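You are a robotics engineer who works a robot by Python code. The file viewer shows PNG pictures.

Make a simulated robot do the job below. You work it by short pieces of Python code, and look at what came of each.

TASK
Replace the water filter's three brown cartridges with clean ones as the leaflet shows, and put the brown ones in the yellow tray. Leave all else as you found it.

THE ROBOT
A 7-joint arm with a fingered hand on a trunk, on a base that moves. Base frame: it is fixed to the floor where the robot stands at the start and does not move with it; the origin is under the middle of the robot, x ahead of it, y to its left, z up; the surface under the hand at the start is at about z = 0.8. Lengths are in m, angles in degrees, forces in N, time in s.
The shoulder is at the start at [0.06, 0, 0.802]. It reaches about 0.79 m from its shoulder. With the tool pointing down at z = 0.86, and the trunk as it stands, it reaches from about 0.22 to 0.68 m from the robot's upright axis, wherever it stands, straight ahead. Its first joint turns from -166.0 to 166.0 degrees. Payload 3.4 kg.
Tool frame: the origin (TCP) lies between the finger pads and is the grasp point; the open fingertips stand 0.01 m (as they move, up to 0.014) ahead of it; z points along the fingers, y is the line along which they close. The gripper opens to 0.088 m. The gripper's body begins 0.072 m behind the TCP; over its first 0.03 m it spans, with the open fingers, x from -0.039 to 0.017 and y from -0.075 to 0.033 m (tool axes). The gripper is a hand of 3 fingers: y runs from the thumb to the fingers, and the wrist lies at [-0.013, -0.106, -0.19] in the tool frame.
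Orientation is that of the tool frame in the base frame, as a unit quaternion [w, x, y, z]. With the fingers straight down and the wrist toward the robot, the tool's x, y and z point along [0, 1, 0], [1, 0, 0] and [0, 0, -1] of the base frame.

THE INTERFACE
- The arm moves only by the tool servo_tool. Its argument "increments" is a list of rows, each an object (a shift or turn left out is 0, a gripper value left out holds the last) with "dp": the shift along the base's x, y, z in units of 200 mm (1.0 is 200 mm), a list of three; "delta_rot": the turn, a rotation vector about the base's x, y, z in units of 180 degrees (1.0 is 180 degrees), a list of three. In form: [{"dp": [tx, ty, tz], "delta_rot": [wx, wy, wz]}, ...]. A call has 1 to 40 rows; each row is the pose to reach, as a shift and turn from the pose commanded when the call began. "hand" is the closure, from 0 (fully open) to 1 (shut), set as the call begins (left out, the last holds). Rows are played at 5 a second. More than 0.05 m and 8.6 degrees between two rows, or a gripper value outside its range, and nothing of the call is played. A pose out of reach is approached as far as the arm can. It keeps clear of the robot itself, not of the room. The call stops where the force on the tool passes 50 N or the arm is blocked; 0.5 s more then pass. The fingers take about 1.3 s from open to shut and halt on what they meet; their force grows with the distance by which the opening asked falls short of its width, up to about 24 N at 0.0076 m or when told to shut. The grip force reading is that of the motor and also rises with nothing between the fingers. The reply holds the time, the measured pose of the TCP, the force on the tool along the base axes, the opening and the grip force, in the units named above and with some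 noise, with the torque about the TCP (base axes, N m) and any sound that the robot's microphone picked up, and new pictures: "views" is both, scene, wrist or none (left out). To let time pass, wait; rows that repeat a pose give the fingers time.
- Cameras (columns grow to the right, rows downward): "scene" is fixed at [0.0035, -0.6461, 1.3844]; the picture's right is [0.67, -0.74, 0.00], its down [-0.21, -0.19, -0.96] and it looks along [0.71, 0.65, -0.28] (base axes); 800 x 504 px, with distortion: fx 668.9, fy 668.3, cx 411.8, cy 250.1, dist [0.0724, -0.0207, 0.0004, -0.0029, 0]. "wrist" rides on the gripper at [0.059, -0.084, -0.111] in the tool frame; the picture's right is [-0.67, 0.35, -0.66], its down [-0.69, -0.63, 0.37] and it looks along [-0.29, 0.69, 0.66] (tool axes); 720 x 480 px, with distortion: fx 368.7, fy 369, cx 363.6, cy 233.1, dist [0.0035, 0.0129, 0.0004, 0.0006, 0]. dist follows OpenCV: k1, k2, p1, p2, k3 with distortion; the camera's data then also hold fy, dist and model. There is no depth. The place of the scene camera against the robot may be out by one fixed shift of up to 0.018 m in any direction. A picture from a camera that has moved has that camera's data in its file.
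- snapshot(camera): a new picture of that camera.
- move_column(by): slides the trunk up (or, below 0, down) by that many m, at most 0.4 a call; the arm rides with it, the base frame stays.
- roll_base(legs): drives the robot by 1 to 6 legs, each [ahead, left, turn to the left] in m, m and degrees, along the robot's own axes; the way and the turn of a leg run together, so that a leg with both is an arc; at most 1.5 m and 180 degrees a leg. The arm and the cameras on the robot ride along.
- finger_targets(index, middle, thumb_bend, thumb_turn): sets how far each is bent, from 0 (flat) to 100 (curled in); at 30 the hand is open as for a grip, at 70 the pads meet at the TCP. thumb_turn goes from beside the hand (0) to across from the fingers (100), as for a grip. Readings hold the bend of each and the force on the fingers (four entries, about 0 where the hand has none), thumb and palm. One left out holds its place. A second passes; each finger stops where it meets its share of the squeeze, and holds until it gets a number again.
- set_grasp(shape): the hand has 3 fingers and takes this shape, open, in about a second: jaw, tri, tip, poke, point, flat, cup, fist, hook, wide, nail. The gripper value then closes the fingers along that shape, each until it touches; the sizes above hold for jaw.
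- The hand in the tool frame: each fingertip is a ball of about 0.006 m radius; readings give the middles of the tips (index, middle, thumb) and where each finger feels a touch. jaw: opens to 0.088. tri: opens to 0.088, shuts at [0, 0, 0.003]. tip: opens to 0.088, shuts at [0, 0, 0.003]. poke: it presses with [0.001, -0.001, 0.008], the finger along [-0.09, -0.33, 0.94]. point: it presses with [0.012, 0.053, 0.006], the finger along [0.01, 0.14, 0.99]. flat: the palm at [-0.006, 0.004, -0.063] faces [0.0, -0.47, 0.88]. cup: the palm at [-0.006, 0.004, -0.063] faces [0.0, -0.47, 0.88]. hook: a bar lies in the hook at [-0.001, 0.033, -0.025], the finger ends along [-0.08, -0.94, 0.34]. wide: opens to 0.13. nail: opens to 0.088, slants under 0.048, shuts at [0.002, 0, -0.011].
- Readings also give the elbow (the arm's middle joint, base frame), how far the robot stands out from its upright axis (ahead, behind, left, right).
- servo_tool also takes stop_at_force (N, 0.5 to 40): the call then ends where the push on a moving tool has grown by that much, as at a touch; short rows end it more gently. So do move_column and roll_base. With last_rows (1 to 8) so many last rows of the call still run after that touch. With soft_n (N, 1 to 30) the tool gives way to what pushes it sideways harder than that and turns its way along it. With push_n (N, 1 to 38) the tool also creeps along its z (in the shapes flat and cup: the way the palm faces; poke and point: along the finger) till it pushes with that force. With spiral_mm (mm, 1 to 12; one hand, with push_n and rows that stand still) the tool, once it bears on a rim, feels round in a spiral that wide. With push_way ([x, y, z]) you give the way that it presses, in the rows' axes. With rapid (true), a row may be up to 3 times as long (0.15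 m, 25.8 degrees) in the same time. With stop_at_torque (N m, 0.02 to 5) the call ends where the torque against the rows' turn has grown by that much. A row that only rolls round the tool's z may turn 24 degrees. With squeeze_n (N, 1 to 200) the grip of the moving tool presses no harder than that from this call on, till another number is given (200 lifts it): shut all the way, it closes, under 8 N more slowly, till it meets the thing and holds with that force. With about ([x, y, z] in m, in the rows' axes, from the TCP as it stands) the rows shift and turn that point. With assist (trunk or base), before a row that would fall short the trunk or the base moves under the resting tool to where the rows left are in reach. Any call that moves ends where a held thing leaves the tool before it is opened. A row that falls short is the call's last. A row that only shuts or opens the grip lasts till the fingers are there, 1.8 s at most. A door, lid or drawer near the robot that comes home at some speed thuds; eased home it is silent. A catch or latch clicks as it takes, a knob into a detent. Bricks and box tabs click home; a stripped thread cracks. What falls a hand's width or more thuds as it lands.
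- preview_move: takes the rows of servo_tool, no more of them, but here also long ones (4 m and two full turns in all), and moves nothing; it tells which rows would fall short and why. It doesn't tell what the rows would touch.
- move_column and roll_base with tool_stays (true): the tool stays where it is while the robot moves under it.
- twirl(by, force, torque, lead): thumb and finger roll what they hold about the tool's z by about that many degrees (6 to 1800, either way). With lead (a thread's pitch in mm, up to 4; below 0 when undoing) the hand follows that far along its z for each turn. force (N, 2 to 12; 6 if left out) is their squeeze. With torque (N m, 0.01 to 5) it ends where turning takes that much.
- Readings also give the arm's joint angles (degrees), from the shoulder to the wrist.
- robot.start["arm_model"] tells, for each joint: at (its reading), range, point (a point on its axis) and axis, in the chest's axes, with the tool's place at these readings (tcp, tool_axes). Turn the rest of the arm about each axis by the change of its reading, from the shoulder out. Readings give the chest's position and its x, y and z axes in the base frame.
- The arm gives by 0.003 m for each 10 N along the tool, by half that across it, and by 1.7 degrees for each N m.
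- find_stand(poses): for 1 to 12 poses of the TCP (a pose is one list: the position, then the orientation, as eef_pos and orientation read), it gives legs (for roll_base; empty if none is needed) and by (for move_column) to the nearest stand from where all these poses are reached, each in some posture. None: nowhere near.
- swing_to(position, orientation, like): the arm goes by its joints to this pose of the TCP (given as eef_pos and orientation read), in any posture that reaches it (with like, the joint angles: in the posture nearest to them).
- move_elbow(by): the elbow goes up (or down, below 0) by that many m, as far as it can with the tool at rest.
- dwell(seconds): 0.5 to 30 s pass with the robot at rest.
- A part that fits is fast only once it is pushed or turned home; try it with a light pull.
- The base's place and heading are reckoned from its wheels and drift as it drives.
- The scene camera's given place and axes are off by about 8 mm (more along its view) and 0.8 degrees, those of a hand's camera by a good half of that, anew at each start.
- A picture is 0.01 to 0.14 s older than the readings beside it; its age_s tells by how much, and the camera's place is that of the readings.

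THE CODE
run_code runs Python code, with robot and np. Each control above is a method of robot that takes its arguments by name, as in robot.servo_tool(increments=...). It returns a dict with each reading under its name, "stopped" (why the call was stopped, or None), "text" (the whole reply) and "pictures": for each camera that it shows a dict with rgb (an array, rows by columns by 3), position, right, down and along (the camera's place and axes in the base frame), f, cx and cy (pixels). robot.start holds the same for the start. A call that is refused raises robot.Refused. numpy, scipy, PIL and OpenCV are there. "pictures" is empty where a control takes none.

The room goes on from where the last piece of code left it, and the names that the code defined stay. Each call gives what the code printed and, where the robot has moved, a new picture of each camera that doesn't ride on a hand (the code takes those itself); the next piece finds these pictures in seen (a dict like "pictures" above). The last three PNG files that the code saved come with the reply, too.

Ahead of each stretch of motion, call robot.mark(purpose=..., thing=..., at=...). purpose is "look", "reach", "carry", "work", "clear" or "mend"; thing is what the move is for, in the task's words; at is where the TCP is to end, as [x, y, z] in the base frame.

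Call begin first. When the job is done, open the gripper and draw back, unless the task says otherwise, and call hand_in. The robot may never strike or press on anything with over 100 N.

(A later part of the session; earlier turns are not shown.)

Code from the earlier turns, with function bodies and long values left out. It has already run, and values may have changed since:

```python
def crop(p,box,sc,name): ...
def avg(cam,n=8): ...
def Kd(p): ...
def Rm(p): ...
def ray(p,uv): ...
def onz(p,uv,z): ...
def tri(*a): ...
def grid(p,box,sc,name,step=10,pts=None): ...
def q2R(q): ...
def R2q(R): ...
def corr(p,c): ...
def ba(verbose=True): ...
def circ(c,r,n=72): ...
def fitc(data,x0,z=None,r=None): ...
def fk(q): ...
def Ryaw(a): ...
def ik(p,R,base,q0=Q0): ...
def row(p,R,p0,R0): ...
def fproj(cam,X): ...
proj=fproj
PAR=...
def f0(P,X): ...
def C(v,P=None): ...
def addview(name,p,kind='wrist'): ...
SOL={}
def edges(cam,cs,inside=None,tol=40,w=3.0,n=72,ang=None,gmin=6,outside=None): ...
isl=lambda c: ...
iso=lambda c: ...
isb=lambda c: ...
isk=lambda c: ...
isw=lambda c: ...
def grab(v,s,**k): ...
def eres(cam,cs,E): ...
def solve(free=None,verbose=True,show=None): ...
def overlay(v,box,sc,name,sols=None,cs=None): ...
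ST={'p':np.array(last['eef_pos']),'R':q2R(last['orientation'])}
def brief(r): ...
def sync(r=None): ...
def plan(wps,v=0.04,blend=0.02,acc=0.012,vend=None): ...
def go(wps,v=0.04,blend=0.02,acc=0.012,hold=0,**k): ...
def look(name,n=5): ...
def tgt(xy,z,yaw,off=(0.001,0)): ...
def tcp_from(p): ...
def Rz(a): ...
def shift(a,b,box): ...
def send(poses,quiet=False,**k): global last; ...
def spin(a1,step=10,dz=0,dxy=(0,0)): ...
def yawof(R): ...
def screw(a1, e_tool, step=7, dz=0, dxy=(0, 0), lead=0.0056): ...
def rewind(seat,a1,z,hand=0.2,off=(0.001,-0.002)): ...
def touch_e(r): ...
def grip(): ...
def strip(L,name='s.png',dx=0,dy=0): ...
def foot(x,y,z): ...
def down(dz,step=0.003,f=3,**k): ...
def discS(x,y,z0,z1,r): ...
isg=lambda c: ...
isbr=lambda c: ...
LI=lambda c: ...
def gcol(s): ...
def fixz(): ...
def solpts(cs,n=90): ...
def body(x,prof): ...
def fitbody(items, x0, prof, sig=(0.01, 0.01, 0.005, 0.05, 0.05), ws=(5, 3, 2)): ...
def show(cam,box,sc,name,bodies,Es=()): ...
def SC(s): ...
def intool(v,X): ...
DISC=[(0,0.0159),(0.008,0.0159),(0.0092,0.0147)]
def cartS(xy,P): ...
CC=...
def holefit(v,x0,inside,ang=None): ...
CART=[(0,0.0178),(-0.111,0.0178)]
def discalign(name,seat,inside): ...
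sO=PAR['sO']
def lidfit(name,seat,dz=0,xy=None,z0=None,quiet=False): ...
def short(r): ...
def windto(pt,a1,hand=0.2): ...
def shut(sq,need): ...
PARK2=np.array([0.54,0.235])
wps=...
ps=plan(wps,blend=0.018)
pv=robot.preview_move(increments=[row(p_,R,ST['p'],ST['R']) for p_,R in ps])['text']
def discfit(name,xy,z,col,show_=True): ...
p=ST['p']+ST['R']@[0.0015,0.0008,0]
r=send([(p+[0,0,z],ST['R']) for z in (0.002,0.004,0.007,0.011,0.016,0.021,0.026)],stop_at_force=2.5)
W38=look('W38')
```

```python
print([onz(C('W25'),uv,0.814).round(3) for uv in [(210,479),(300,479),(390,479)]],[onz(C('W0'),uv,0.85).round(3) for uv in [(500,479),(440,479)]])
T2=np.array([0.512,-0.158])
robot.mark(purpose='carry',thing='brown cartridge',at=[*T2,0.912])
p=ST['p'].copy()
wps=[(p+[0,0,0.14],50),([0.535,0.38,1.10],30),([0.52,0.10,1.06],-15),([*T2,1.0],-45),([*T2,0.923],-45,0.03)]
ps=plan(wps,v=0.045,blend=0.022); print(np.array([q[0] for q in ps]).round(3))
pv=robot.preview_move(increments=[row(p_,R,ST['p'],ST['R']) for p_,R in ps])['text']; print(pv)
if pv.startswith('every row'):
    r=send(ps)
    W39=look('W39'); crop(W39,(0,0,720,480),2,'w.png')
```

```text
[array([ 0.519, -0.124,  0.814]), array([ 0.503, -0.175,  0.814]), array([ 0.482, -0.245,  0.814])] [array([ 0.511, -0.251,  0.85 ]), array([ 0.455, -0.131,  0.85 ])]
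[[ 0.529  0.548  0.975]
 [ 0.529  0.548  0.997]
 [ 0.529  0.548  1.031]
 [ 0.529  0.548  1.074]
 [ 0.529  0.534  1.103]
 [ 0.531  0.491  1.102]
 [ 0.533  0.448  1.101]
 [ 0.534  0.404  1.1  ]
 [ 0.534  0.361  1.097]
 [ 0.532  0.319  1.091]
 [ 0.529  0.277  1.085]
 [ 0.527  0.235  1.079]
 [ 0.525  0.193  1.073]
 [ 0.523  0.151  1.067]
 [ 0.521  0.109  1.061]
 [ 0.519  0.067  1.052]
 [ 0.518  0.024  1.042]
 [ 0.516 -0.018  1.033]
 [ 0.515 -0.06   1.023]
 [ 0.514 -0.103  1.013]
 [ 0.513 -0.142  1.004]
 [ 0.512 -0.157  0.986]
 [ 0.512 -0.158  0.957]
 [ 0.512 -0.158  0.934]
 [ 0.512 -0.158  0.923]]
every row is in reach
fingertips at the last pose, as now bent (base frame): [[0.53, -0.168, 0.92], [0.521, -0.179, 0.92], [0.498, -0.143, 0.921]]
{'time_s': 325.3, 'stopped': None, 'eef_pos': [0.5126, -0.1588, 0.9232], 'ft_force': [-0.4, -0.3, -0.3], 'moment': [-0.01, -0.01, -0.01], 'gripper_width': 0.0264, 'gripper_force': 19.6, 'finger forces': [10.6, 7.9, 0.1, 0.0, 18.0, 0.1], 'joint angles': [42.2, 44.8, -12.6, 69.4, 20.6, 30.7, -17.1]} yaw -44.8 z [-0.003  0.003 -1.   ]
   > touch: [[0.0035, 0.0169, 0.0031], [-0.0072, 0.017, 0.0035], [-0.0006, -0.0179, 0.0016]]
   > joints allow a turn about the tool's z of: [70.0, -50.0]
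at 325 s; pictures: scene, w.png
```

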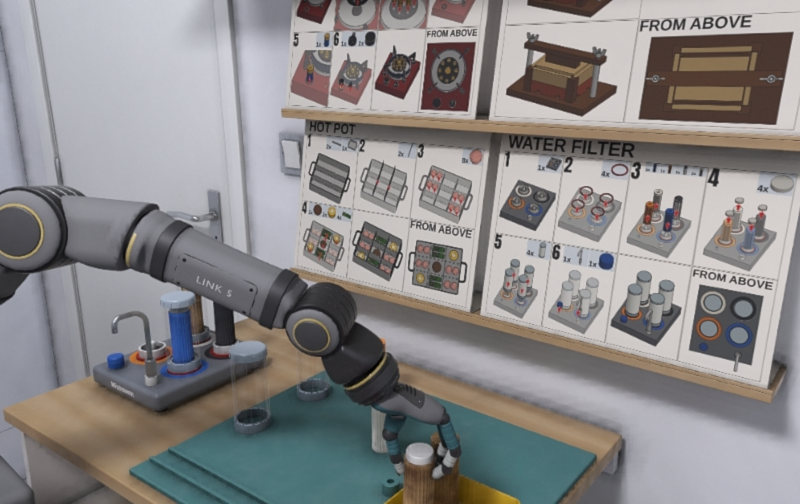

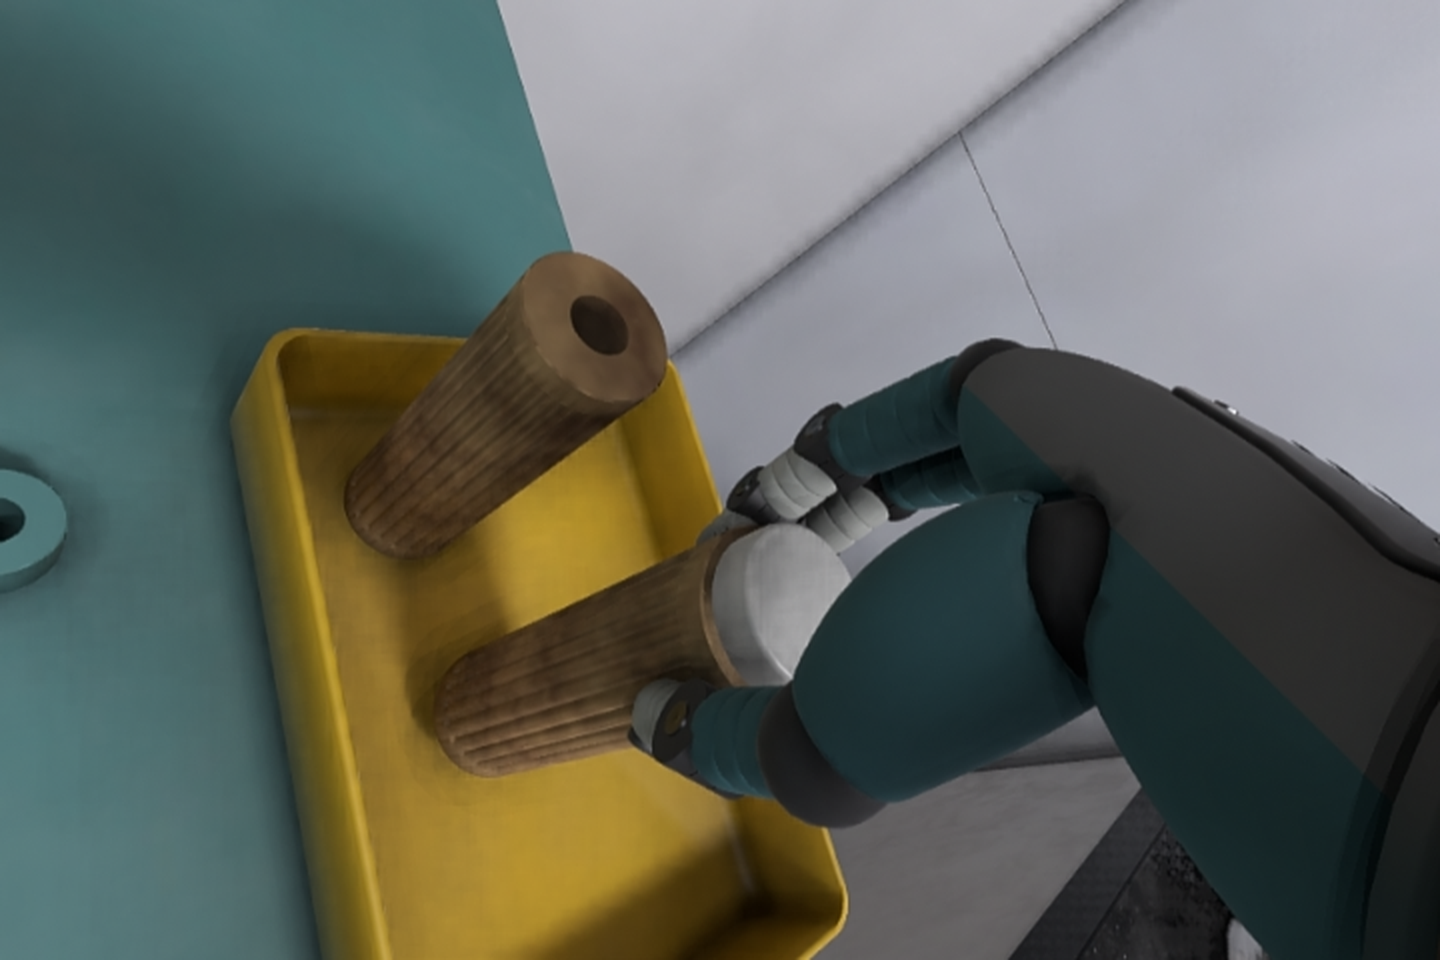

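```python
print('near floor corner',onz(C('W39'),(378,452),0.814).round(3),'near rim',[onz(C('W39'),uv,0.852).round(3) for uv in [(422,458),(400,479)]],'near floor',onz(C('W39'),(345,477),0.814).round(3))
r=down(0.02,0.0025,f=2.5)
if r['stopped']:
    robot.mark(purpose='clear',thing='brown cartridge',at=[*T2,0.97])
    p=ST['p'].copy()
    r=send([(p,ST['R'])]*2,hand=0.35,quiet=True)
    po=PAR['p_org']
    robot.mark(purpose='reach',thing='clean orange cartridge',at=[po[0],po[1],0.906])
    wps=[(p+[0,0,0.07],-45,0.03),([0.60,0.0,0.995],-25),(tgt(po,0.985,-12),-12),(tgt(po,0.948,-12),-12,0.03)]
    ps=plan(wps,v=0.045,blend=0.025)
    pv=robot.preview_move(increments=[row(p_,R,ST['p'],ST['R']) for p_,R in ps])['text']; print(pv)
    if pv.startswith('every row'):
        r=send(ps)
        W40=look('W40'); 
        xb,Es=fitbody([(C('W40'),dict(inside=CC['org'],n=120))],[*po,0,0],CART,sig=(.005,.005,.001,.002,.002))
        print(intool('W40',xb[:3]))
        show(C('W40'),(0,0,720,480),2,'w.png',[body(xb,CART)],Es)
```

```text
near floor corner [ 0.431 -0.248  0.814] near rim [array([ 0.428, -0.249,  0.852]), array([ 0.425, -0.227,  0.852])] near floor [ 0.428 -0.217  0.814]
{'time_s': 327.3, 'stopped': "stopped in row 7: the force on the tool changed by as much as was asked; the commanded pose now lies on the row's line, as far along as the tool got", 'eef_pos': [0.5131, -0.1578, 0.9106], 'ft_force': [0.0, 0.9, 1.2], 'moment': [-0.02, 0.03, -0.02], 'gripper_width': 0.0268, 'gripper_force': 20.2, 'finger forces': [10.9, 8.3, 0.1, 0.0, 18.6, 0.0], 'joint angles': [42.5, 45.9, -12.0, 69.9, 21.0, 29.1, -17.6]} yaw -44.8 z [-0.003  0.003 -1.   ]
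   > touch: [[0.0039, 0.016, 0.0025], [-0.0077, 0.0163, 0.0034], [-0.001, -0.0168, 0.0014]]
   > joints allow a turn about the tool's z of: [70.0, -50.0]
   > stopped in row 7: the force on the tool changed by as much as was asked; the commanded pose now lies on the row's line, as far along as the tool got
every row is in reach
fingertips at the last pose, as now bent (base frame): [[0.765, 0.144, 0.945], [0.763, 0.13, 0.945], [0.697, 0.154, 0.946]]
{'time_s': 332.1, 'stopped': None, 'eef_pos': [0.7288, 0.1462, 0.9475], 'ft_force': [0.3, -0.2, -0.1], 'moment': [0.0, -0.02, 0.0], 'gripper_width': 0.0562, 'gripper_force': 0.1, 'finger forces': [0.0, 0.0, 0.0, 0.0, 0.0, 0.1], 'joint angles': [12.1, 53.7, -6.7, 48.8, 9.8, 41.1, -7.1]} yaw -11.8 z [-0.004 -0.001 -1.   ]
   > joints allow a turn about the tool's z of: [40.0, -30.0]
fit [0.7302 0.146  0.9215] tilt [-0.1  0. ] sd [0.2 0.2 0.2] [0.1 0.1] n [119] med 0.08
[-5.72859658e-06  2.64584677e-04  2.57627430e-02]
at 332 s; pictures: scene, w.png
```

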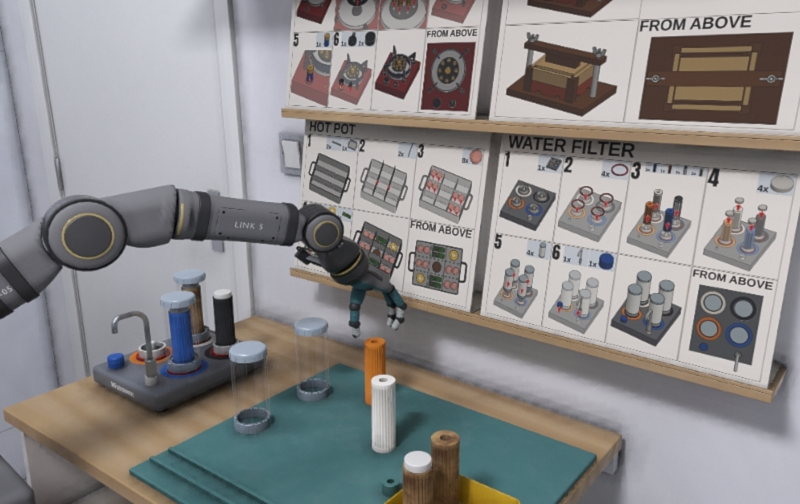

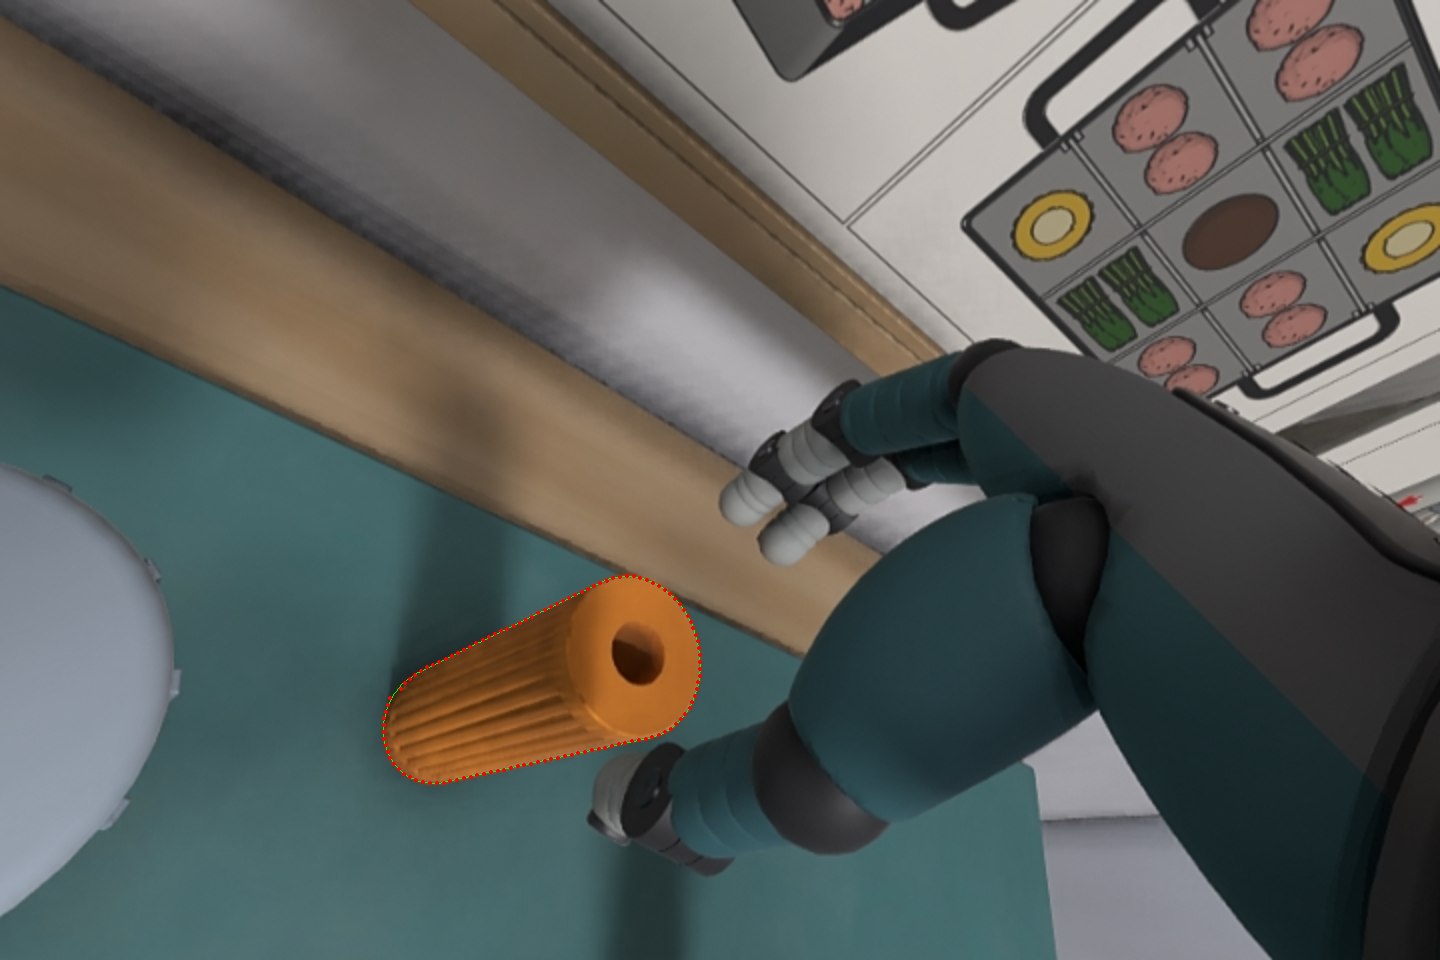

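```python
p=ST['p']+ST['R']@[0.001,0.001,0]; p[2]=0.906
r=go([(p,-12)],v=0.02,quiet=True); short(r)
r=shut(20,12); zg=r['eef_pos'][2]
robot.mark(purpose='carry',thing='clean orange cartridge',at=[*sO,0.935])
wps=[(p+[0,0,0.05],-12,0.03),([0.65,0.15,1.06],-2),([0.575,0.32,1.10],25),(tgt(sO,1.105,50),50),(tgt(sO,0.985,50),50,0.03)]
ps=plan(wps,v=0.042,blend=0.022)
print(np.array([q[0] for q in ps]).round(3))
pv=robot.preview_move(increments=[row(p_,R,ST['p'],ST['R']) for p_,R in ps])['text']; print(pv)
def cartalign(name,seat,col,ztop_off):
    W=look(name); S=avg('scene',10); pc,Rc=tcp_from(W); x0=pc+Rc@[-0.001,-0.001,-ztop_off]
    xb,Es=fitbody([(C(name),dict(inside=col,n=140))],[*x0,0,0],CART,sig=(.005,.005,.0007,.05,.05))
    xy=PAR['s'+seat]
    xr,Er=fitbody([(C(name),dict(inside=gcol('ring'+seat),n=90,outside=lambda c:np.ptp(c)<18))],[*xy,PAR['ring'][0],0,0],[(0,PAR['ring'][1])],sig=(.005,.005,.0007,.001,.001),ws=(3,2))
    bot=solpts(body(xb,[(-0.111,0)]),1)[0]
    print('top-seat',((xb[:3]-xr[:3])*1000).round(1),'bottom-seat',((bot-xr[:3])*1000).round(1))
    show(C(name),(130,230,440,450),4,'w.png',[body(xb,CART),body(xr,[(0,PAR['ring'][1])])],Es+Er)
    u,v=proj(SC(S),np.r_[xy,0.92])[0].astype(int)
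    show(SC(S),(u-35,v-60,u+35,v+55),9,'s.png',[body(xb,CART),body(xr,[(0,PAR['ring'][1])])])
    return xb[:3]-xr[:3],bot-xr[:3]
if pv.startswith('every row'):
    r=send(ps+[ps[-1]])
    dt,db=cartalign('W41','O',CC['org'],0.9212-zg)
```

```text
t 333.1 None [0.731, 0.1456, 0.9082] yaw -12 F [-0.4, 1.2, 0.1] Mz 0.0 [0.0, 0.0, 0.0, 0.0, 0.0, 0.0] []
   t 335.9 None [0.731, 0.1455, 0.9083] yaw -12 F [-0.31, 0.16, 0.04] Mz -0.01 [9.7, 5.9, 0.0, 0.0, 15.3, 0.0] []
[[0.731 0.147 0.918]
 [0.731 0.147 0.941]
 [0.721 0.148 0.969]
 [0.697 0.149 1.   ]
 [0.671 0.149 1.033]
 [0.648 0.158 1.061]
 [0.631 0.193 1.07 ]
 [0.615 0.23  1.079]
 [0.598 0.267 1.088]
 [0.582 0.304 1.096]
 [0.57  0.344 1.101]
 [0.562 0.384 1.101]
 [0.554 0.425 1.102]
 [0.545 0.465 1.103]
 [0.537 0.506 1.104]
 [0.53  0.539 1.102]
 [0.529 0.546 1.079]
 [0.529 0.546 1.05 ]
 [0.529 0.546 1.02 ]
 [0.529 0.546 0.997]
 [0.529 0.546 0.985]]
every row is in reach
fingertips at the last pose, as now bent (base frame): [[0.537, 0.563, 0.982], [0.549, 0.554, 0.982], [0.516, 0.53, 0.983]]
{'time_s': 341.2, 'stopped': None, 'eef_pos': [0.5293, 0.5448, 0.9843], 'ft_force': [-0.6, -0.1, -0.6], 'moment': [-0.01, -0.01, -0.02], 'gripper_width': 0.0266, 'gripper_force': 20.1, 'finger forces': [10.4, 7.6, 0.0, 0.1, 17.1, 0.0], 'joint angles': [-2.8, 19.2, 24.2, 98.6, 14.9, 30.6, -36.5]} yaw 50.1 z [ 0.003  0.001 -1.   ]
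   > touch: [[0.0044, 0.0154, 0.0032], [-0.0074, 0.0161, 0.003], [-0.002, -0.0171, 0.0008]]
   > joints allow a turn about the tool's z of: [140.0, -90.0]
fit [0.5317 0.5422 0.9971] tilt [0.9 0.7] sd [0.2 0.  0.1] [0.1 0. ] n [93] med 0.1
fit [0.5279 0.5458 0.8391] tilt [0. 0.] sd [0.1 0.  0.3] [0.1 0.1] n [64] med 0.06
top-seat [  3.8  -3.6 158. ] bottom-seat [ 2.  -4.9 47. ]
at 341 s; pictures: scene, w.png, s.png
```

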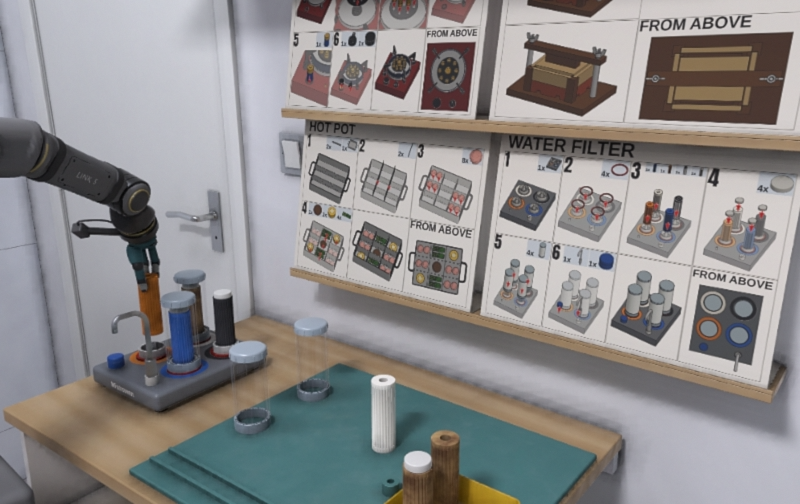

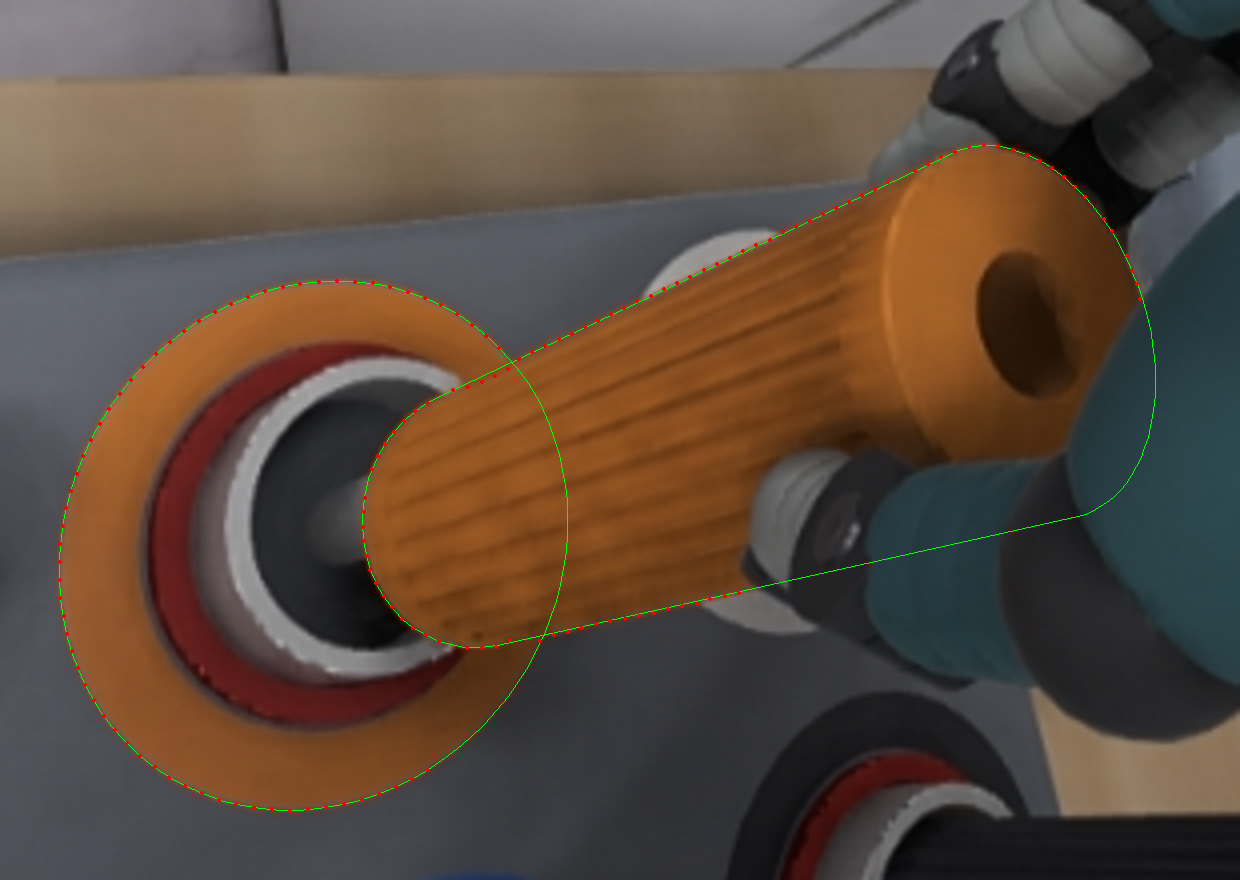

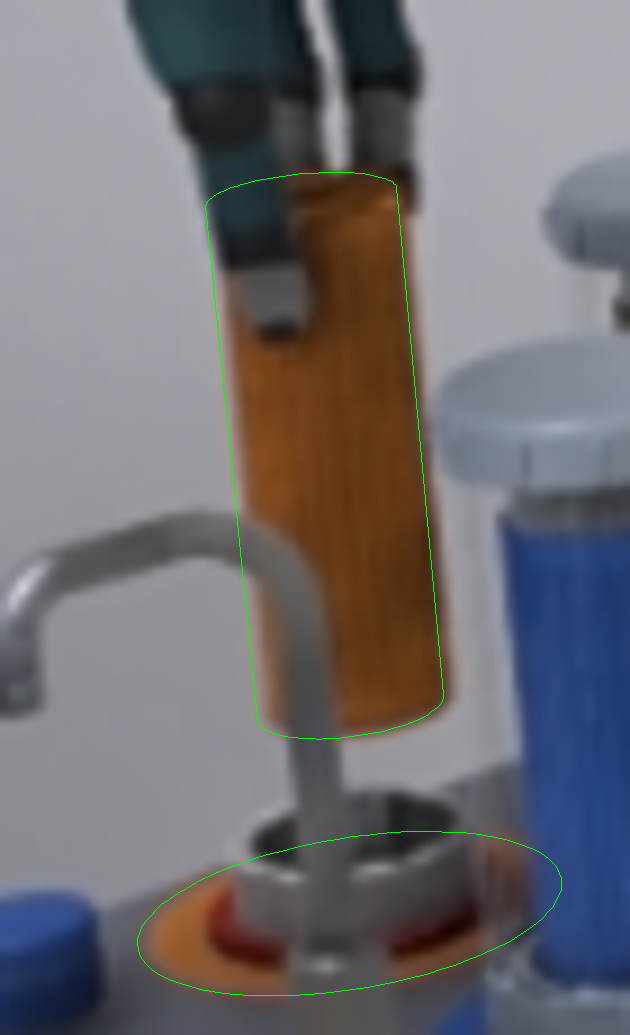

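```python
def insert(dt,db):
    p=ST['p'].copy(); D=db[2]
    ps=[]
    for d in list(np.arange(0.004,D-0.008,0.004))+list(np.arange(D-0.007,D+0.0061,0.003)):
        a=min(1,d/0.008); b=np.clip((d-(D-0.014))/0.012,0,1)
        off=-(db[:2]*(1-b)+dt[:2]*b)*a
        ps.append((p+np.r_[off,-d],ST['R']))
    r=send(ps,stop_at_force=4); print('went',p[2]-r['eef_pos'][2],'of',D); return r
r=insert(dt,db)
W42=look('W42'); S27=avg('scene',8)
SOL['cartO']=lambda P:[(*P['sO'],0.842,P['cart'][0]),(*P['sO'],P['disc'][0],P['cart'][0])]
show(C('W42'),(130,230,440,450),4,'w.png',[SOL['cartO'](PAR),SOL['ringO'](PAR)])
show(SC(S27),(115,260,185,370),9,'s.png',[SOL['cartO'](PAR)])
```

```text
{'time_s': 344.7, 'stopped': "stopped in row 14: the force on the tool changed by as much as was asked; the commanded pose now lies on the row's line, as far along as the tool got", 'eef_pos': [0.5263, 0.5488, 0.9374], 'ft_force': [-0.6, -0.5, 2.2], 'moment': [-0.01, 0.03, -0.01], 'gripper_width': 0.0259, 'gripper_force': 19.9, 'finger forces': [10.8, 6.6, 0.0, 0.0, 16.7, 0.0], 'joint angles': [-3.2, 23.8, 24.8, 102.1, 14.8, 22.8, -38.2]} yaw 50.1 z [ 0.004  0.001 -1.   ]
   > touch: [[0.0037, 0.0149, 0.0035], [-0.0084, 0.0161, 0.0028], [-0.0011, -0.0181, 0.0029]]
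   > joints allow a turn about the tool's z of: [150.0, -100.0]
   > stopped in row 14: the force on the tool changed by as much as was asked; the commanded pose now lies on the row's line, as far along as the tool got
went 0.047599999999999976 of 0.04704368831156791
at 345 s; pictures: scene, w.png, s.png
```

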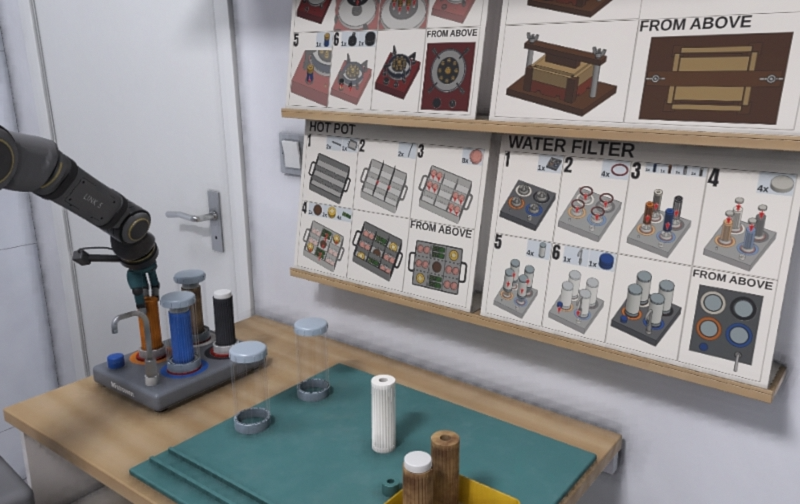

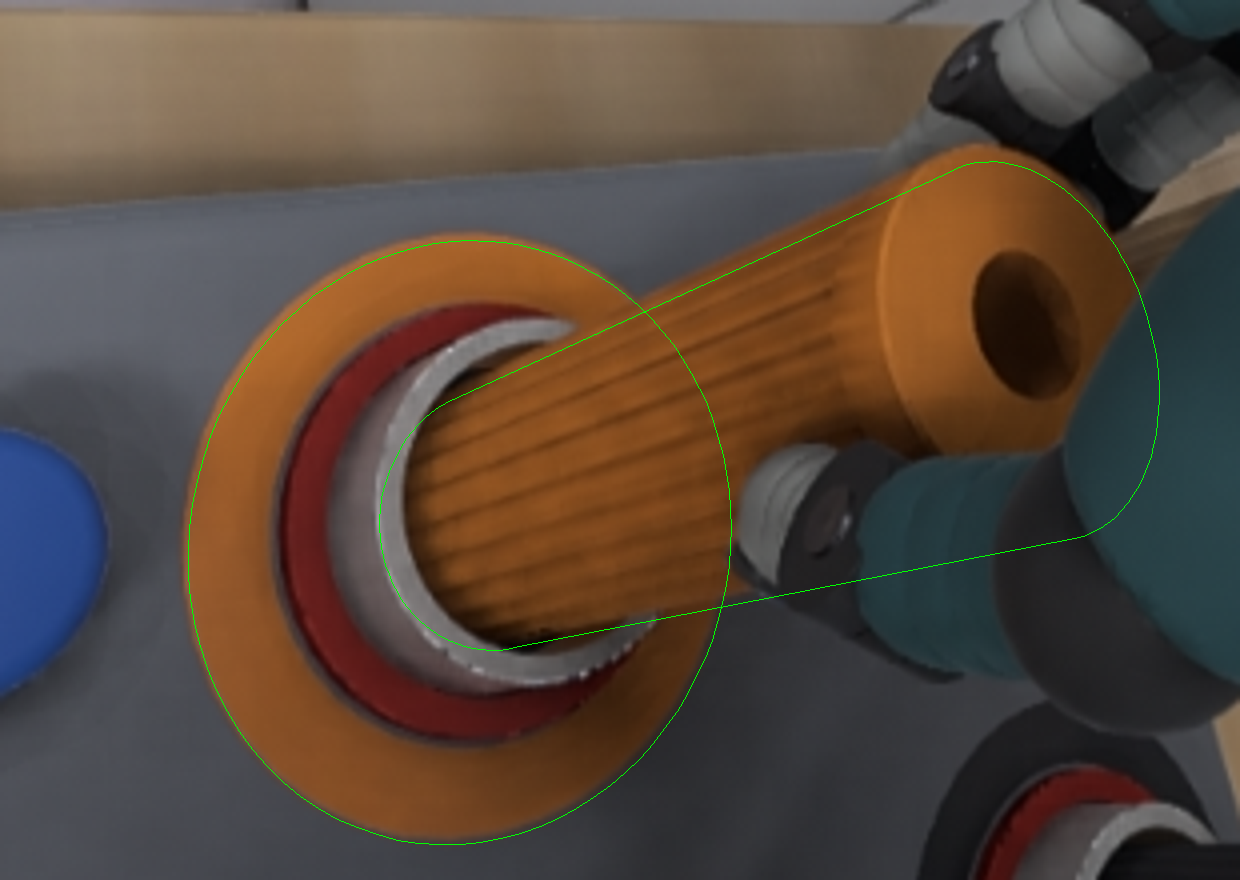

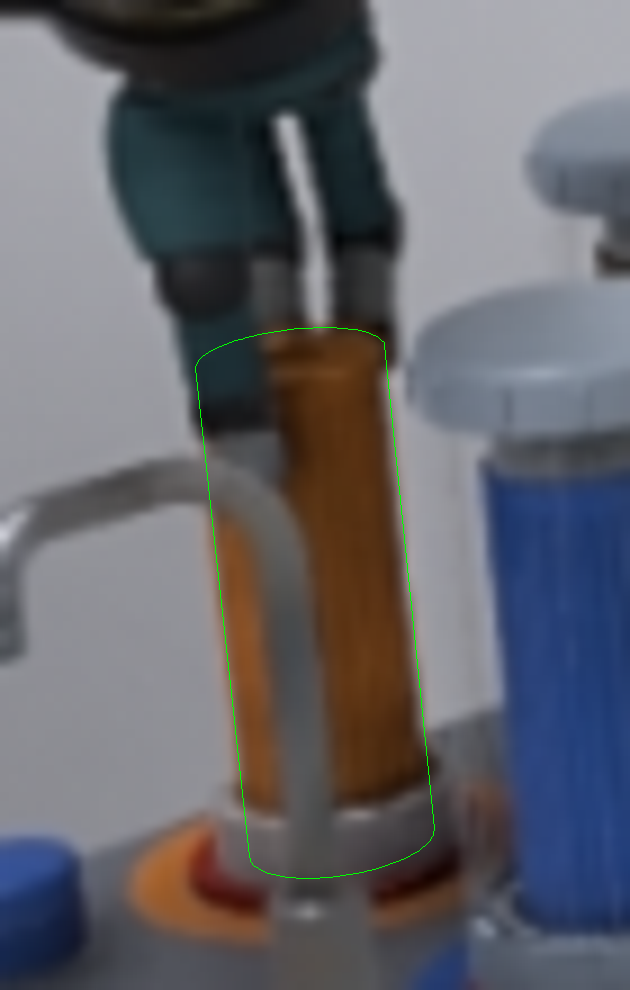

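```python
robot.mark(purpose='clear',thing='clean orange cartridge',at=[*sO,1.0])
p=ST['p'].copy()
r=send([(p,ST['R'])]*2,hand=0.38,quiet=True)
D2=np.array([0.5125,-0.159])
robot.mark(purpose='reach',thing='grey disc',at=[*D2,0.934])
wps=[(p+[0,0,0.10],50,0.035),([0.53,0.36,1.04],25),([0.515,0.0,1.01],-28),(tgt(D2,0.995,-45),-45),(tgt(D2,0.965,-45),-45,0.025)]
r=go(wps,v=0.047,blend=0.022)
e,xd=discfit('W43',D2,0.925,None)
S28=avg('scene',8); show(SC(S28),(115,260,185,370),9,'s.png',[SOL['cartO'](PAR)])
```

```text
{'time_s': 351.6, 'stopped': None, 'eef_pos': [0.5148, -0.1593, 0.9661], 'ft_force': [0.7, -0.4, 0.4], 'moment': [0.0, 0.0, 0.03], 'gripper_width': 0.0534, 'gripper_force': 0.1, 'finger forces': [0.1, 0.0, 0.1, 0.0, 0.0, 0.0], 'joint angles': [40.7, 42.7, -15.5, 65.5, 20.9, 36.9, -16.0]} yaw -44.7 z [ 0.001 -0.002 -1.   ]
   > joints allow a turn about the tool's z of: [60.0, -50.0]
fit [ 0.5128 -0.1592  0.9258] tilt [0. 0.] sd [0.  0.2 0.3] [0.2 0.2] n [62] med 0.09
in tool [-0.0014 -0.003   0.0401]
at 352 s; pictures: scene, w.png, s.png
```

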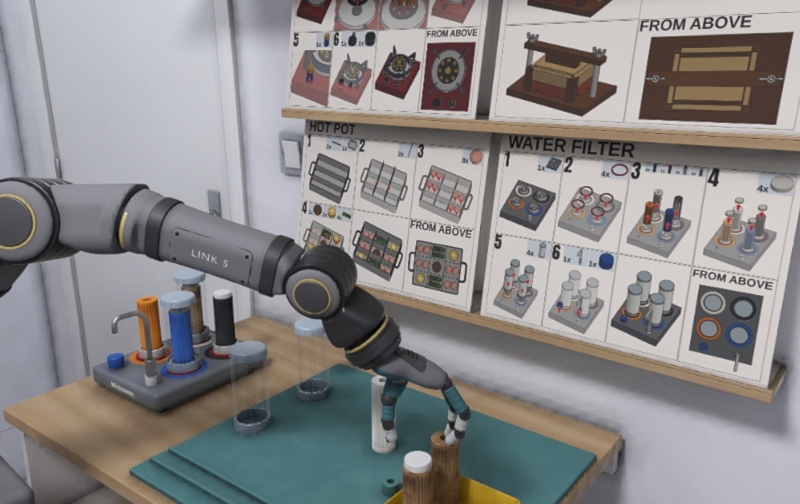

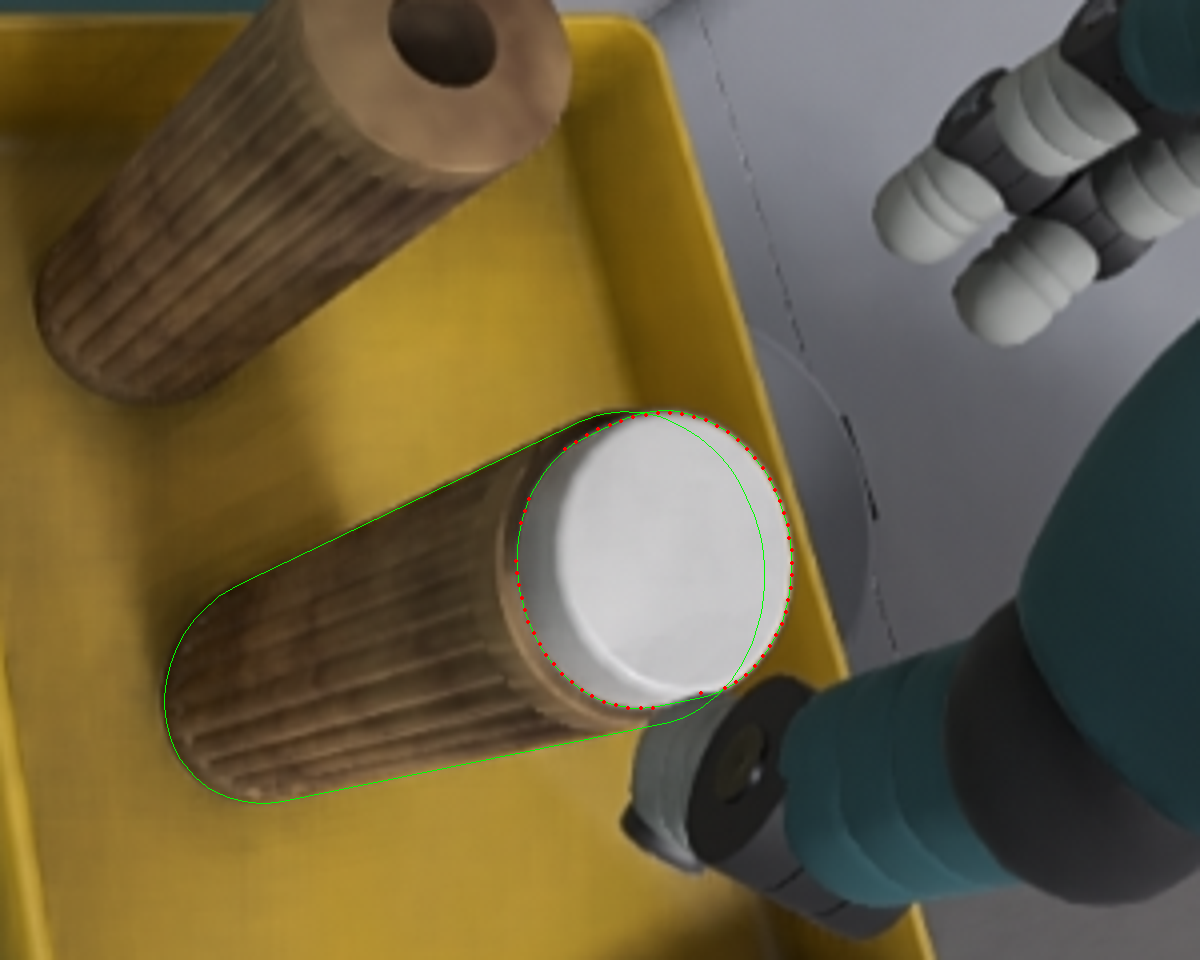

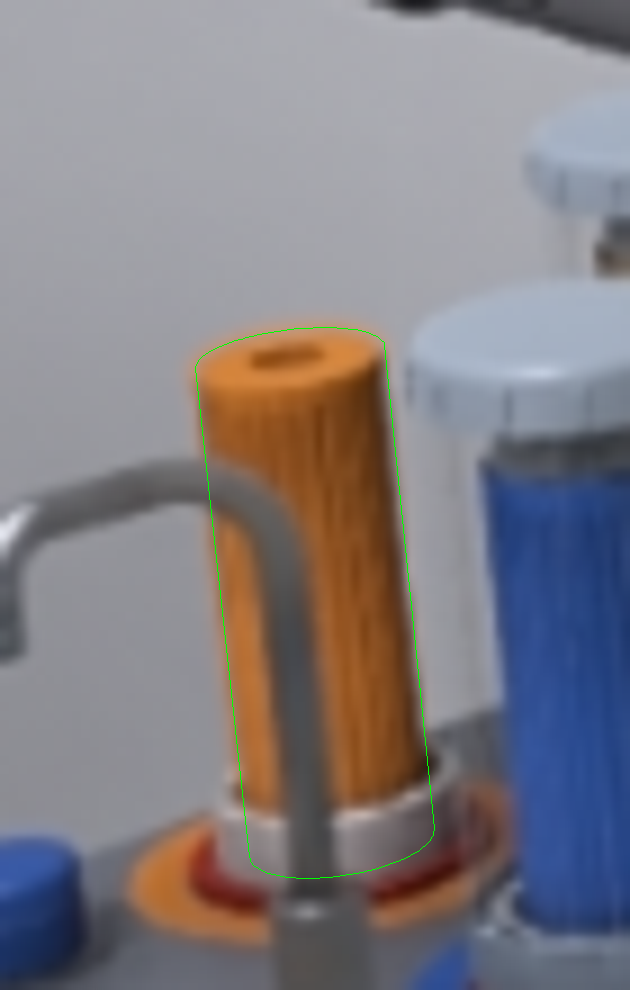

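```python
def pickdisc(e,xd):
    p=ST['p']+ST['R']@(e-np.array([-0.001,-0.001,0.009]))
    r=go([(p,None)],v=0.018,hand=0.43,quiet=True); short(r)
    dz=r['eef_pos'][2]-xd[2]-0.009; print('dz',dz)
    if abs(dz)>0.0012: p=p-[0,0,dz]
    r=send([(p,ST['R'])]*3,hand=1.0,squeeze_n=8,quiet=True)
    if sum(r['finger forces'][:2])<4: r=send([(p,ST['R'])]*2,quiet=True)
    short(r); print(r.get('touch'),r['gripper_width'])
    return p
p=pickdisc(e,xd)
robot.mark(purpose='carry',thing='grey disc',at=[*sO,0.96])
r=send([(p+[0,0,z],ST['R']) for z in (0.003,0.008,0.015,0.022)],quiet=True); short(r)
W44=look('W44'); crop(W44,(140,200,440,440),4,'w.png')
p44,R44=tcp_from(W44)
xd,Ed=fitbody([(C('W44'),dict(inside=isg,ang=[(-60,50),(150,265)],outside=lambda c:np.ptp(c)>14))],[*(p44+R44@[-0.001,-0.001,0.009]),0,0],DISC,sig=(.005,.005,.0005,.02,.02))
eD=intool('W44',xd[:3]);print(eD)
```

```text
t 352.7 None [0.5107, -0.1571, 0.9326] yaw -45 F [0.2, 0.5, 0.5] Mz 0.01 [0.0, 0.1, 0.0, 0.0, 0.0, 0.1] []
dz -0.002215246278453589
   t 354.5 None [0.5114, -0.1563, 0.935] yaw -45 F [0.07, -0.32, 0.38] Mz -0.01 [4.5, 2.8, 0.0, 0.0, 7.2, 0.0] []
[[0.0037, 0.0143, 0.0029], [-0.0082, 0.0133, 0.0033], [0.0, -0.0164, 0.0022]] 0.0265
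   t 355.8 None [0.5127, -0.1562, 0.9573] yaw -45 F [-0.2, 0.1, 0.2] Mz -0.01 [4.4, 2.8, 0.0, 0.0, 7.0, 0.1] []
fit [ 0.5109 -0.1575  0.9472] tilt [-0.2  0. ] sd [0.2 0.4 0.5] [1.1 1.1] n [12] med 0.06
[-0.00229911  0.00012633  0.00897206]
at 356 s; pictures: scene, w.png
```

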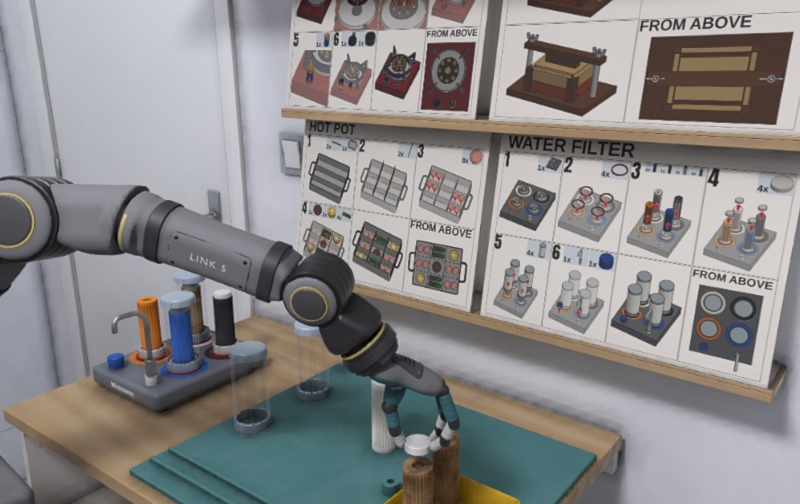

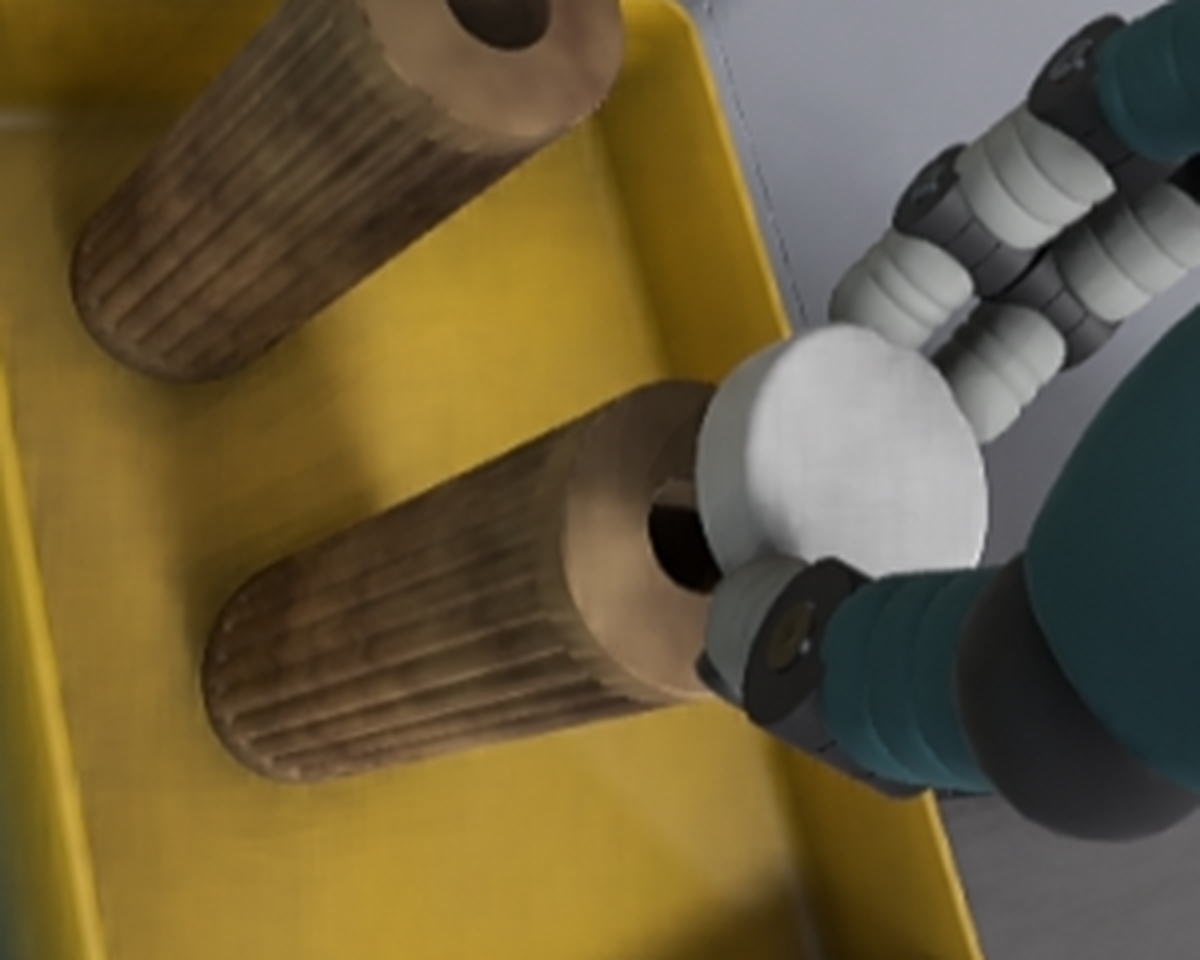

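```python
p=ST['p'].copy()
wps=[(p+[0,0.03,0.04],-42),([0.525,0.25,1.035],15),(tgt(sO,1.035,50,-eD),50),(tgt(sO,0.985,50,-eD),50,0.022)]
r=go(wps,v=0.047,blend=0.022,hold=1,quiet=True); short(r)
dv=discalign('W45','O',CC['org'])
```

```text
t 361.2 None [0.5291, 0.5485, 0.9857] yaw 50 F [0.3, 0.5, -0.1] Mz -0.01 [4.1, 3.2, 0.1, 0.0, 7.2, 0.0] []
fit [0.5282 0.5473 0.9509] tilt [0.3 0.4] sd [0.3 0.1 0.5] [0.3 0.1] n [70, 31] med 0.14
fit [0.5298 0.5474 0.976 ] tilt [-0.4  1.8] sd [0.3 0.2 0.3] [0.6 1. ] n [26] med 0.09
move [ -1.6  -0.1 -25.1]
at 361 s; pictures: scene, w.png, s.png
```

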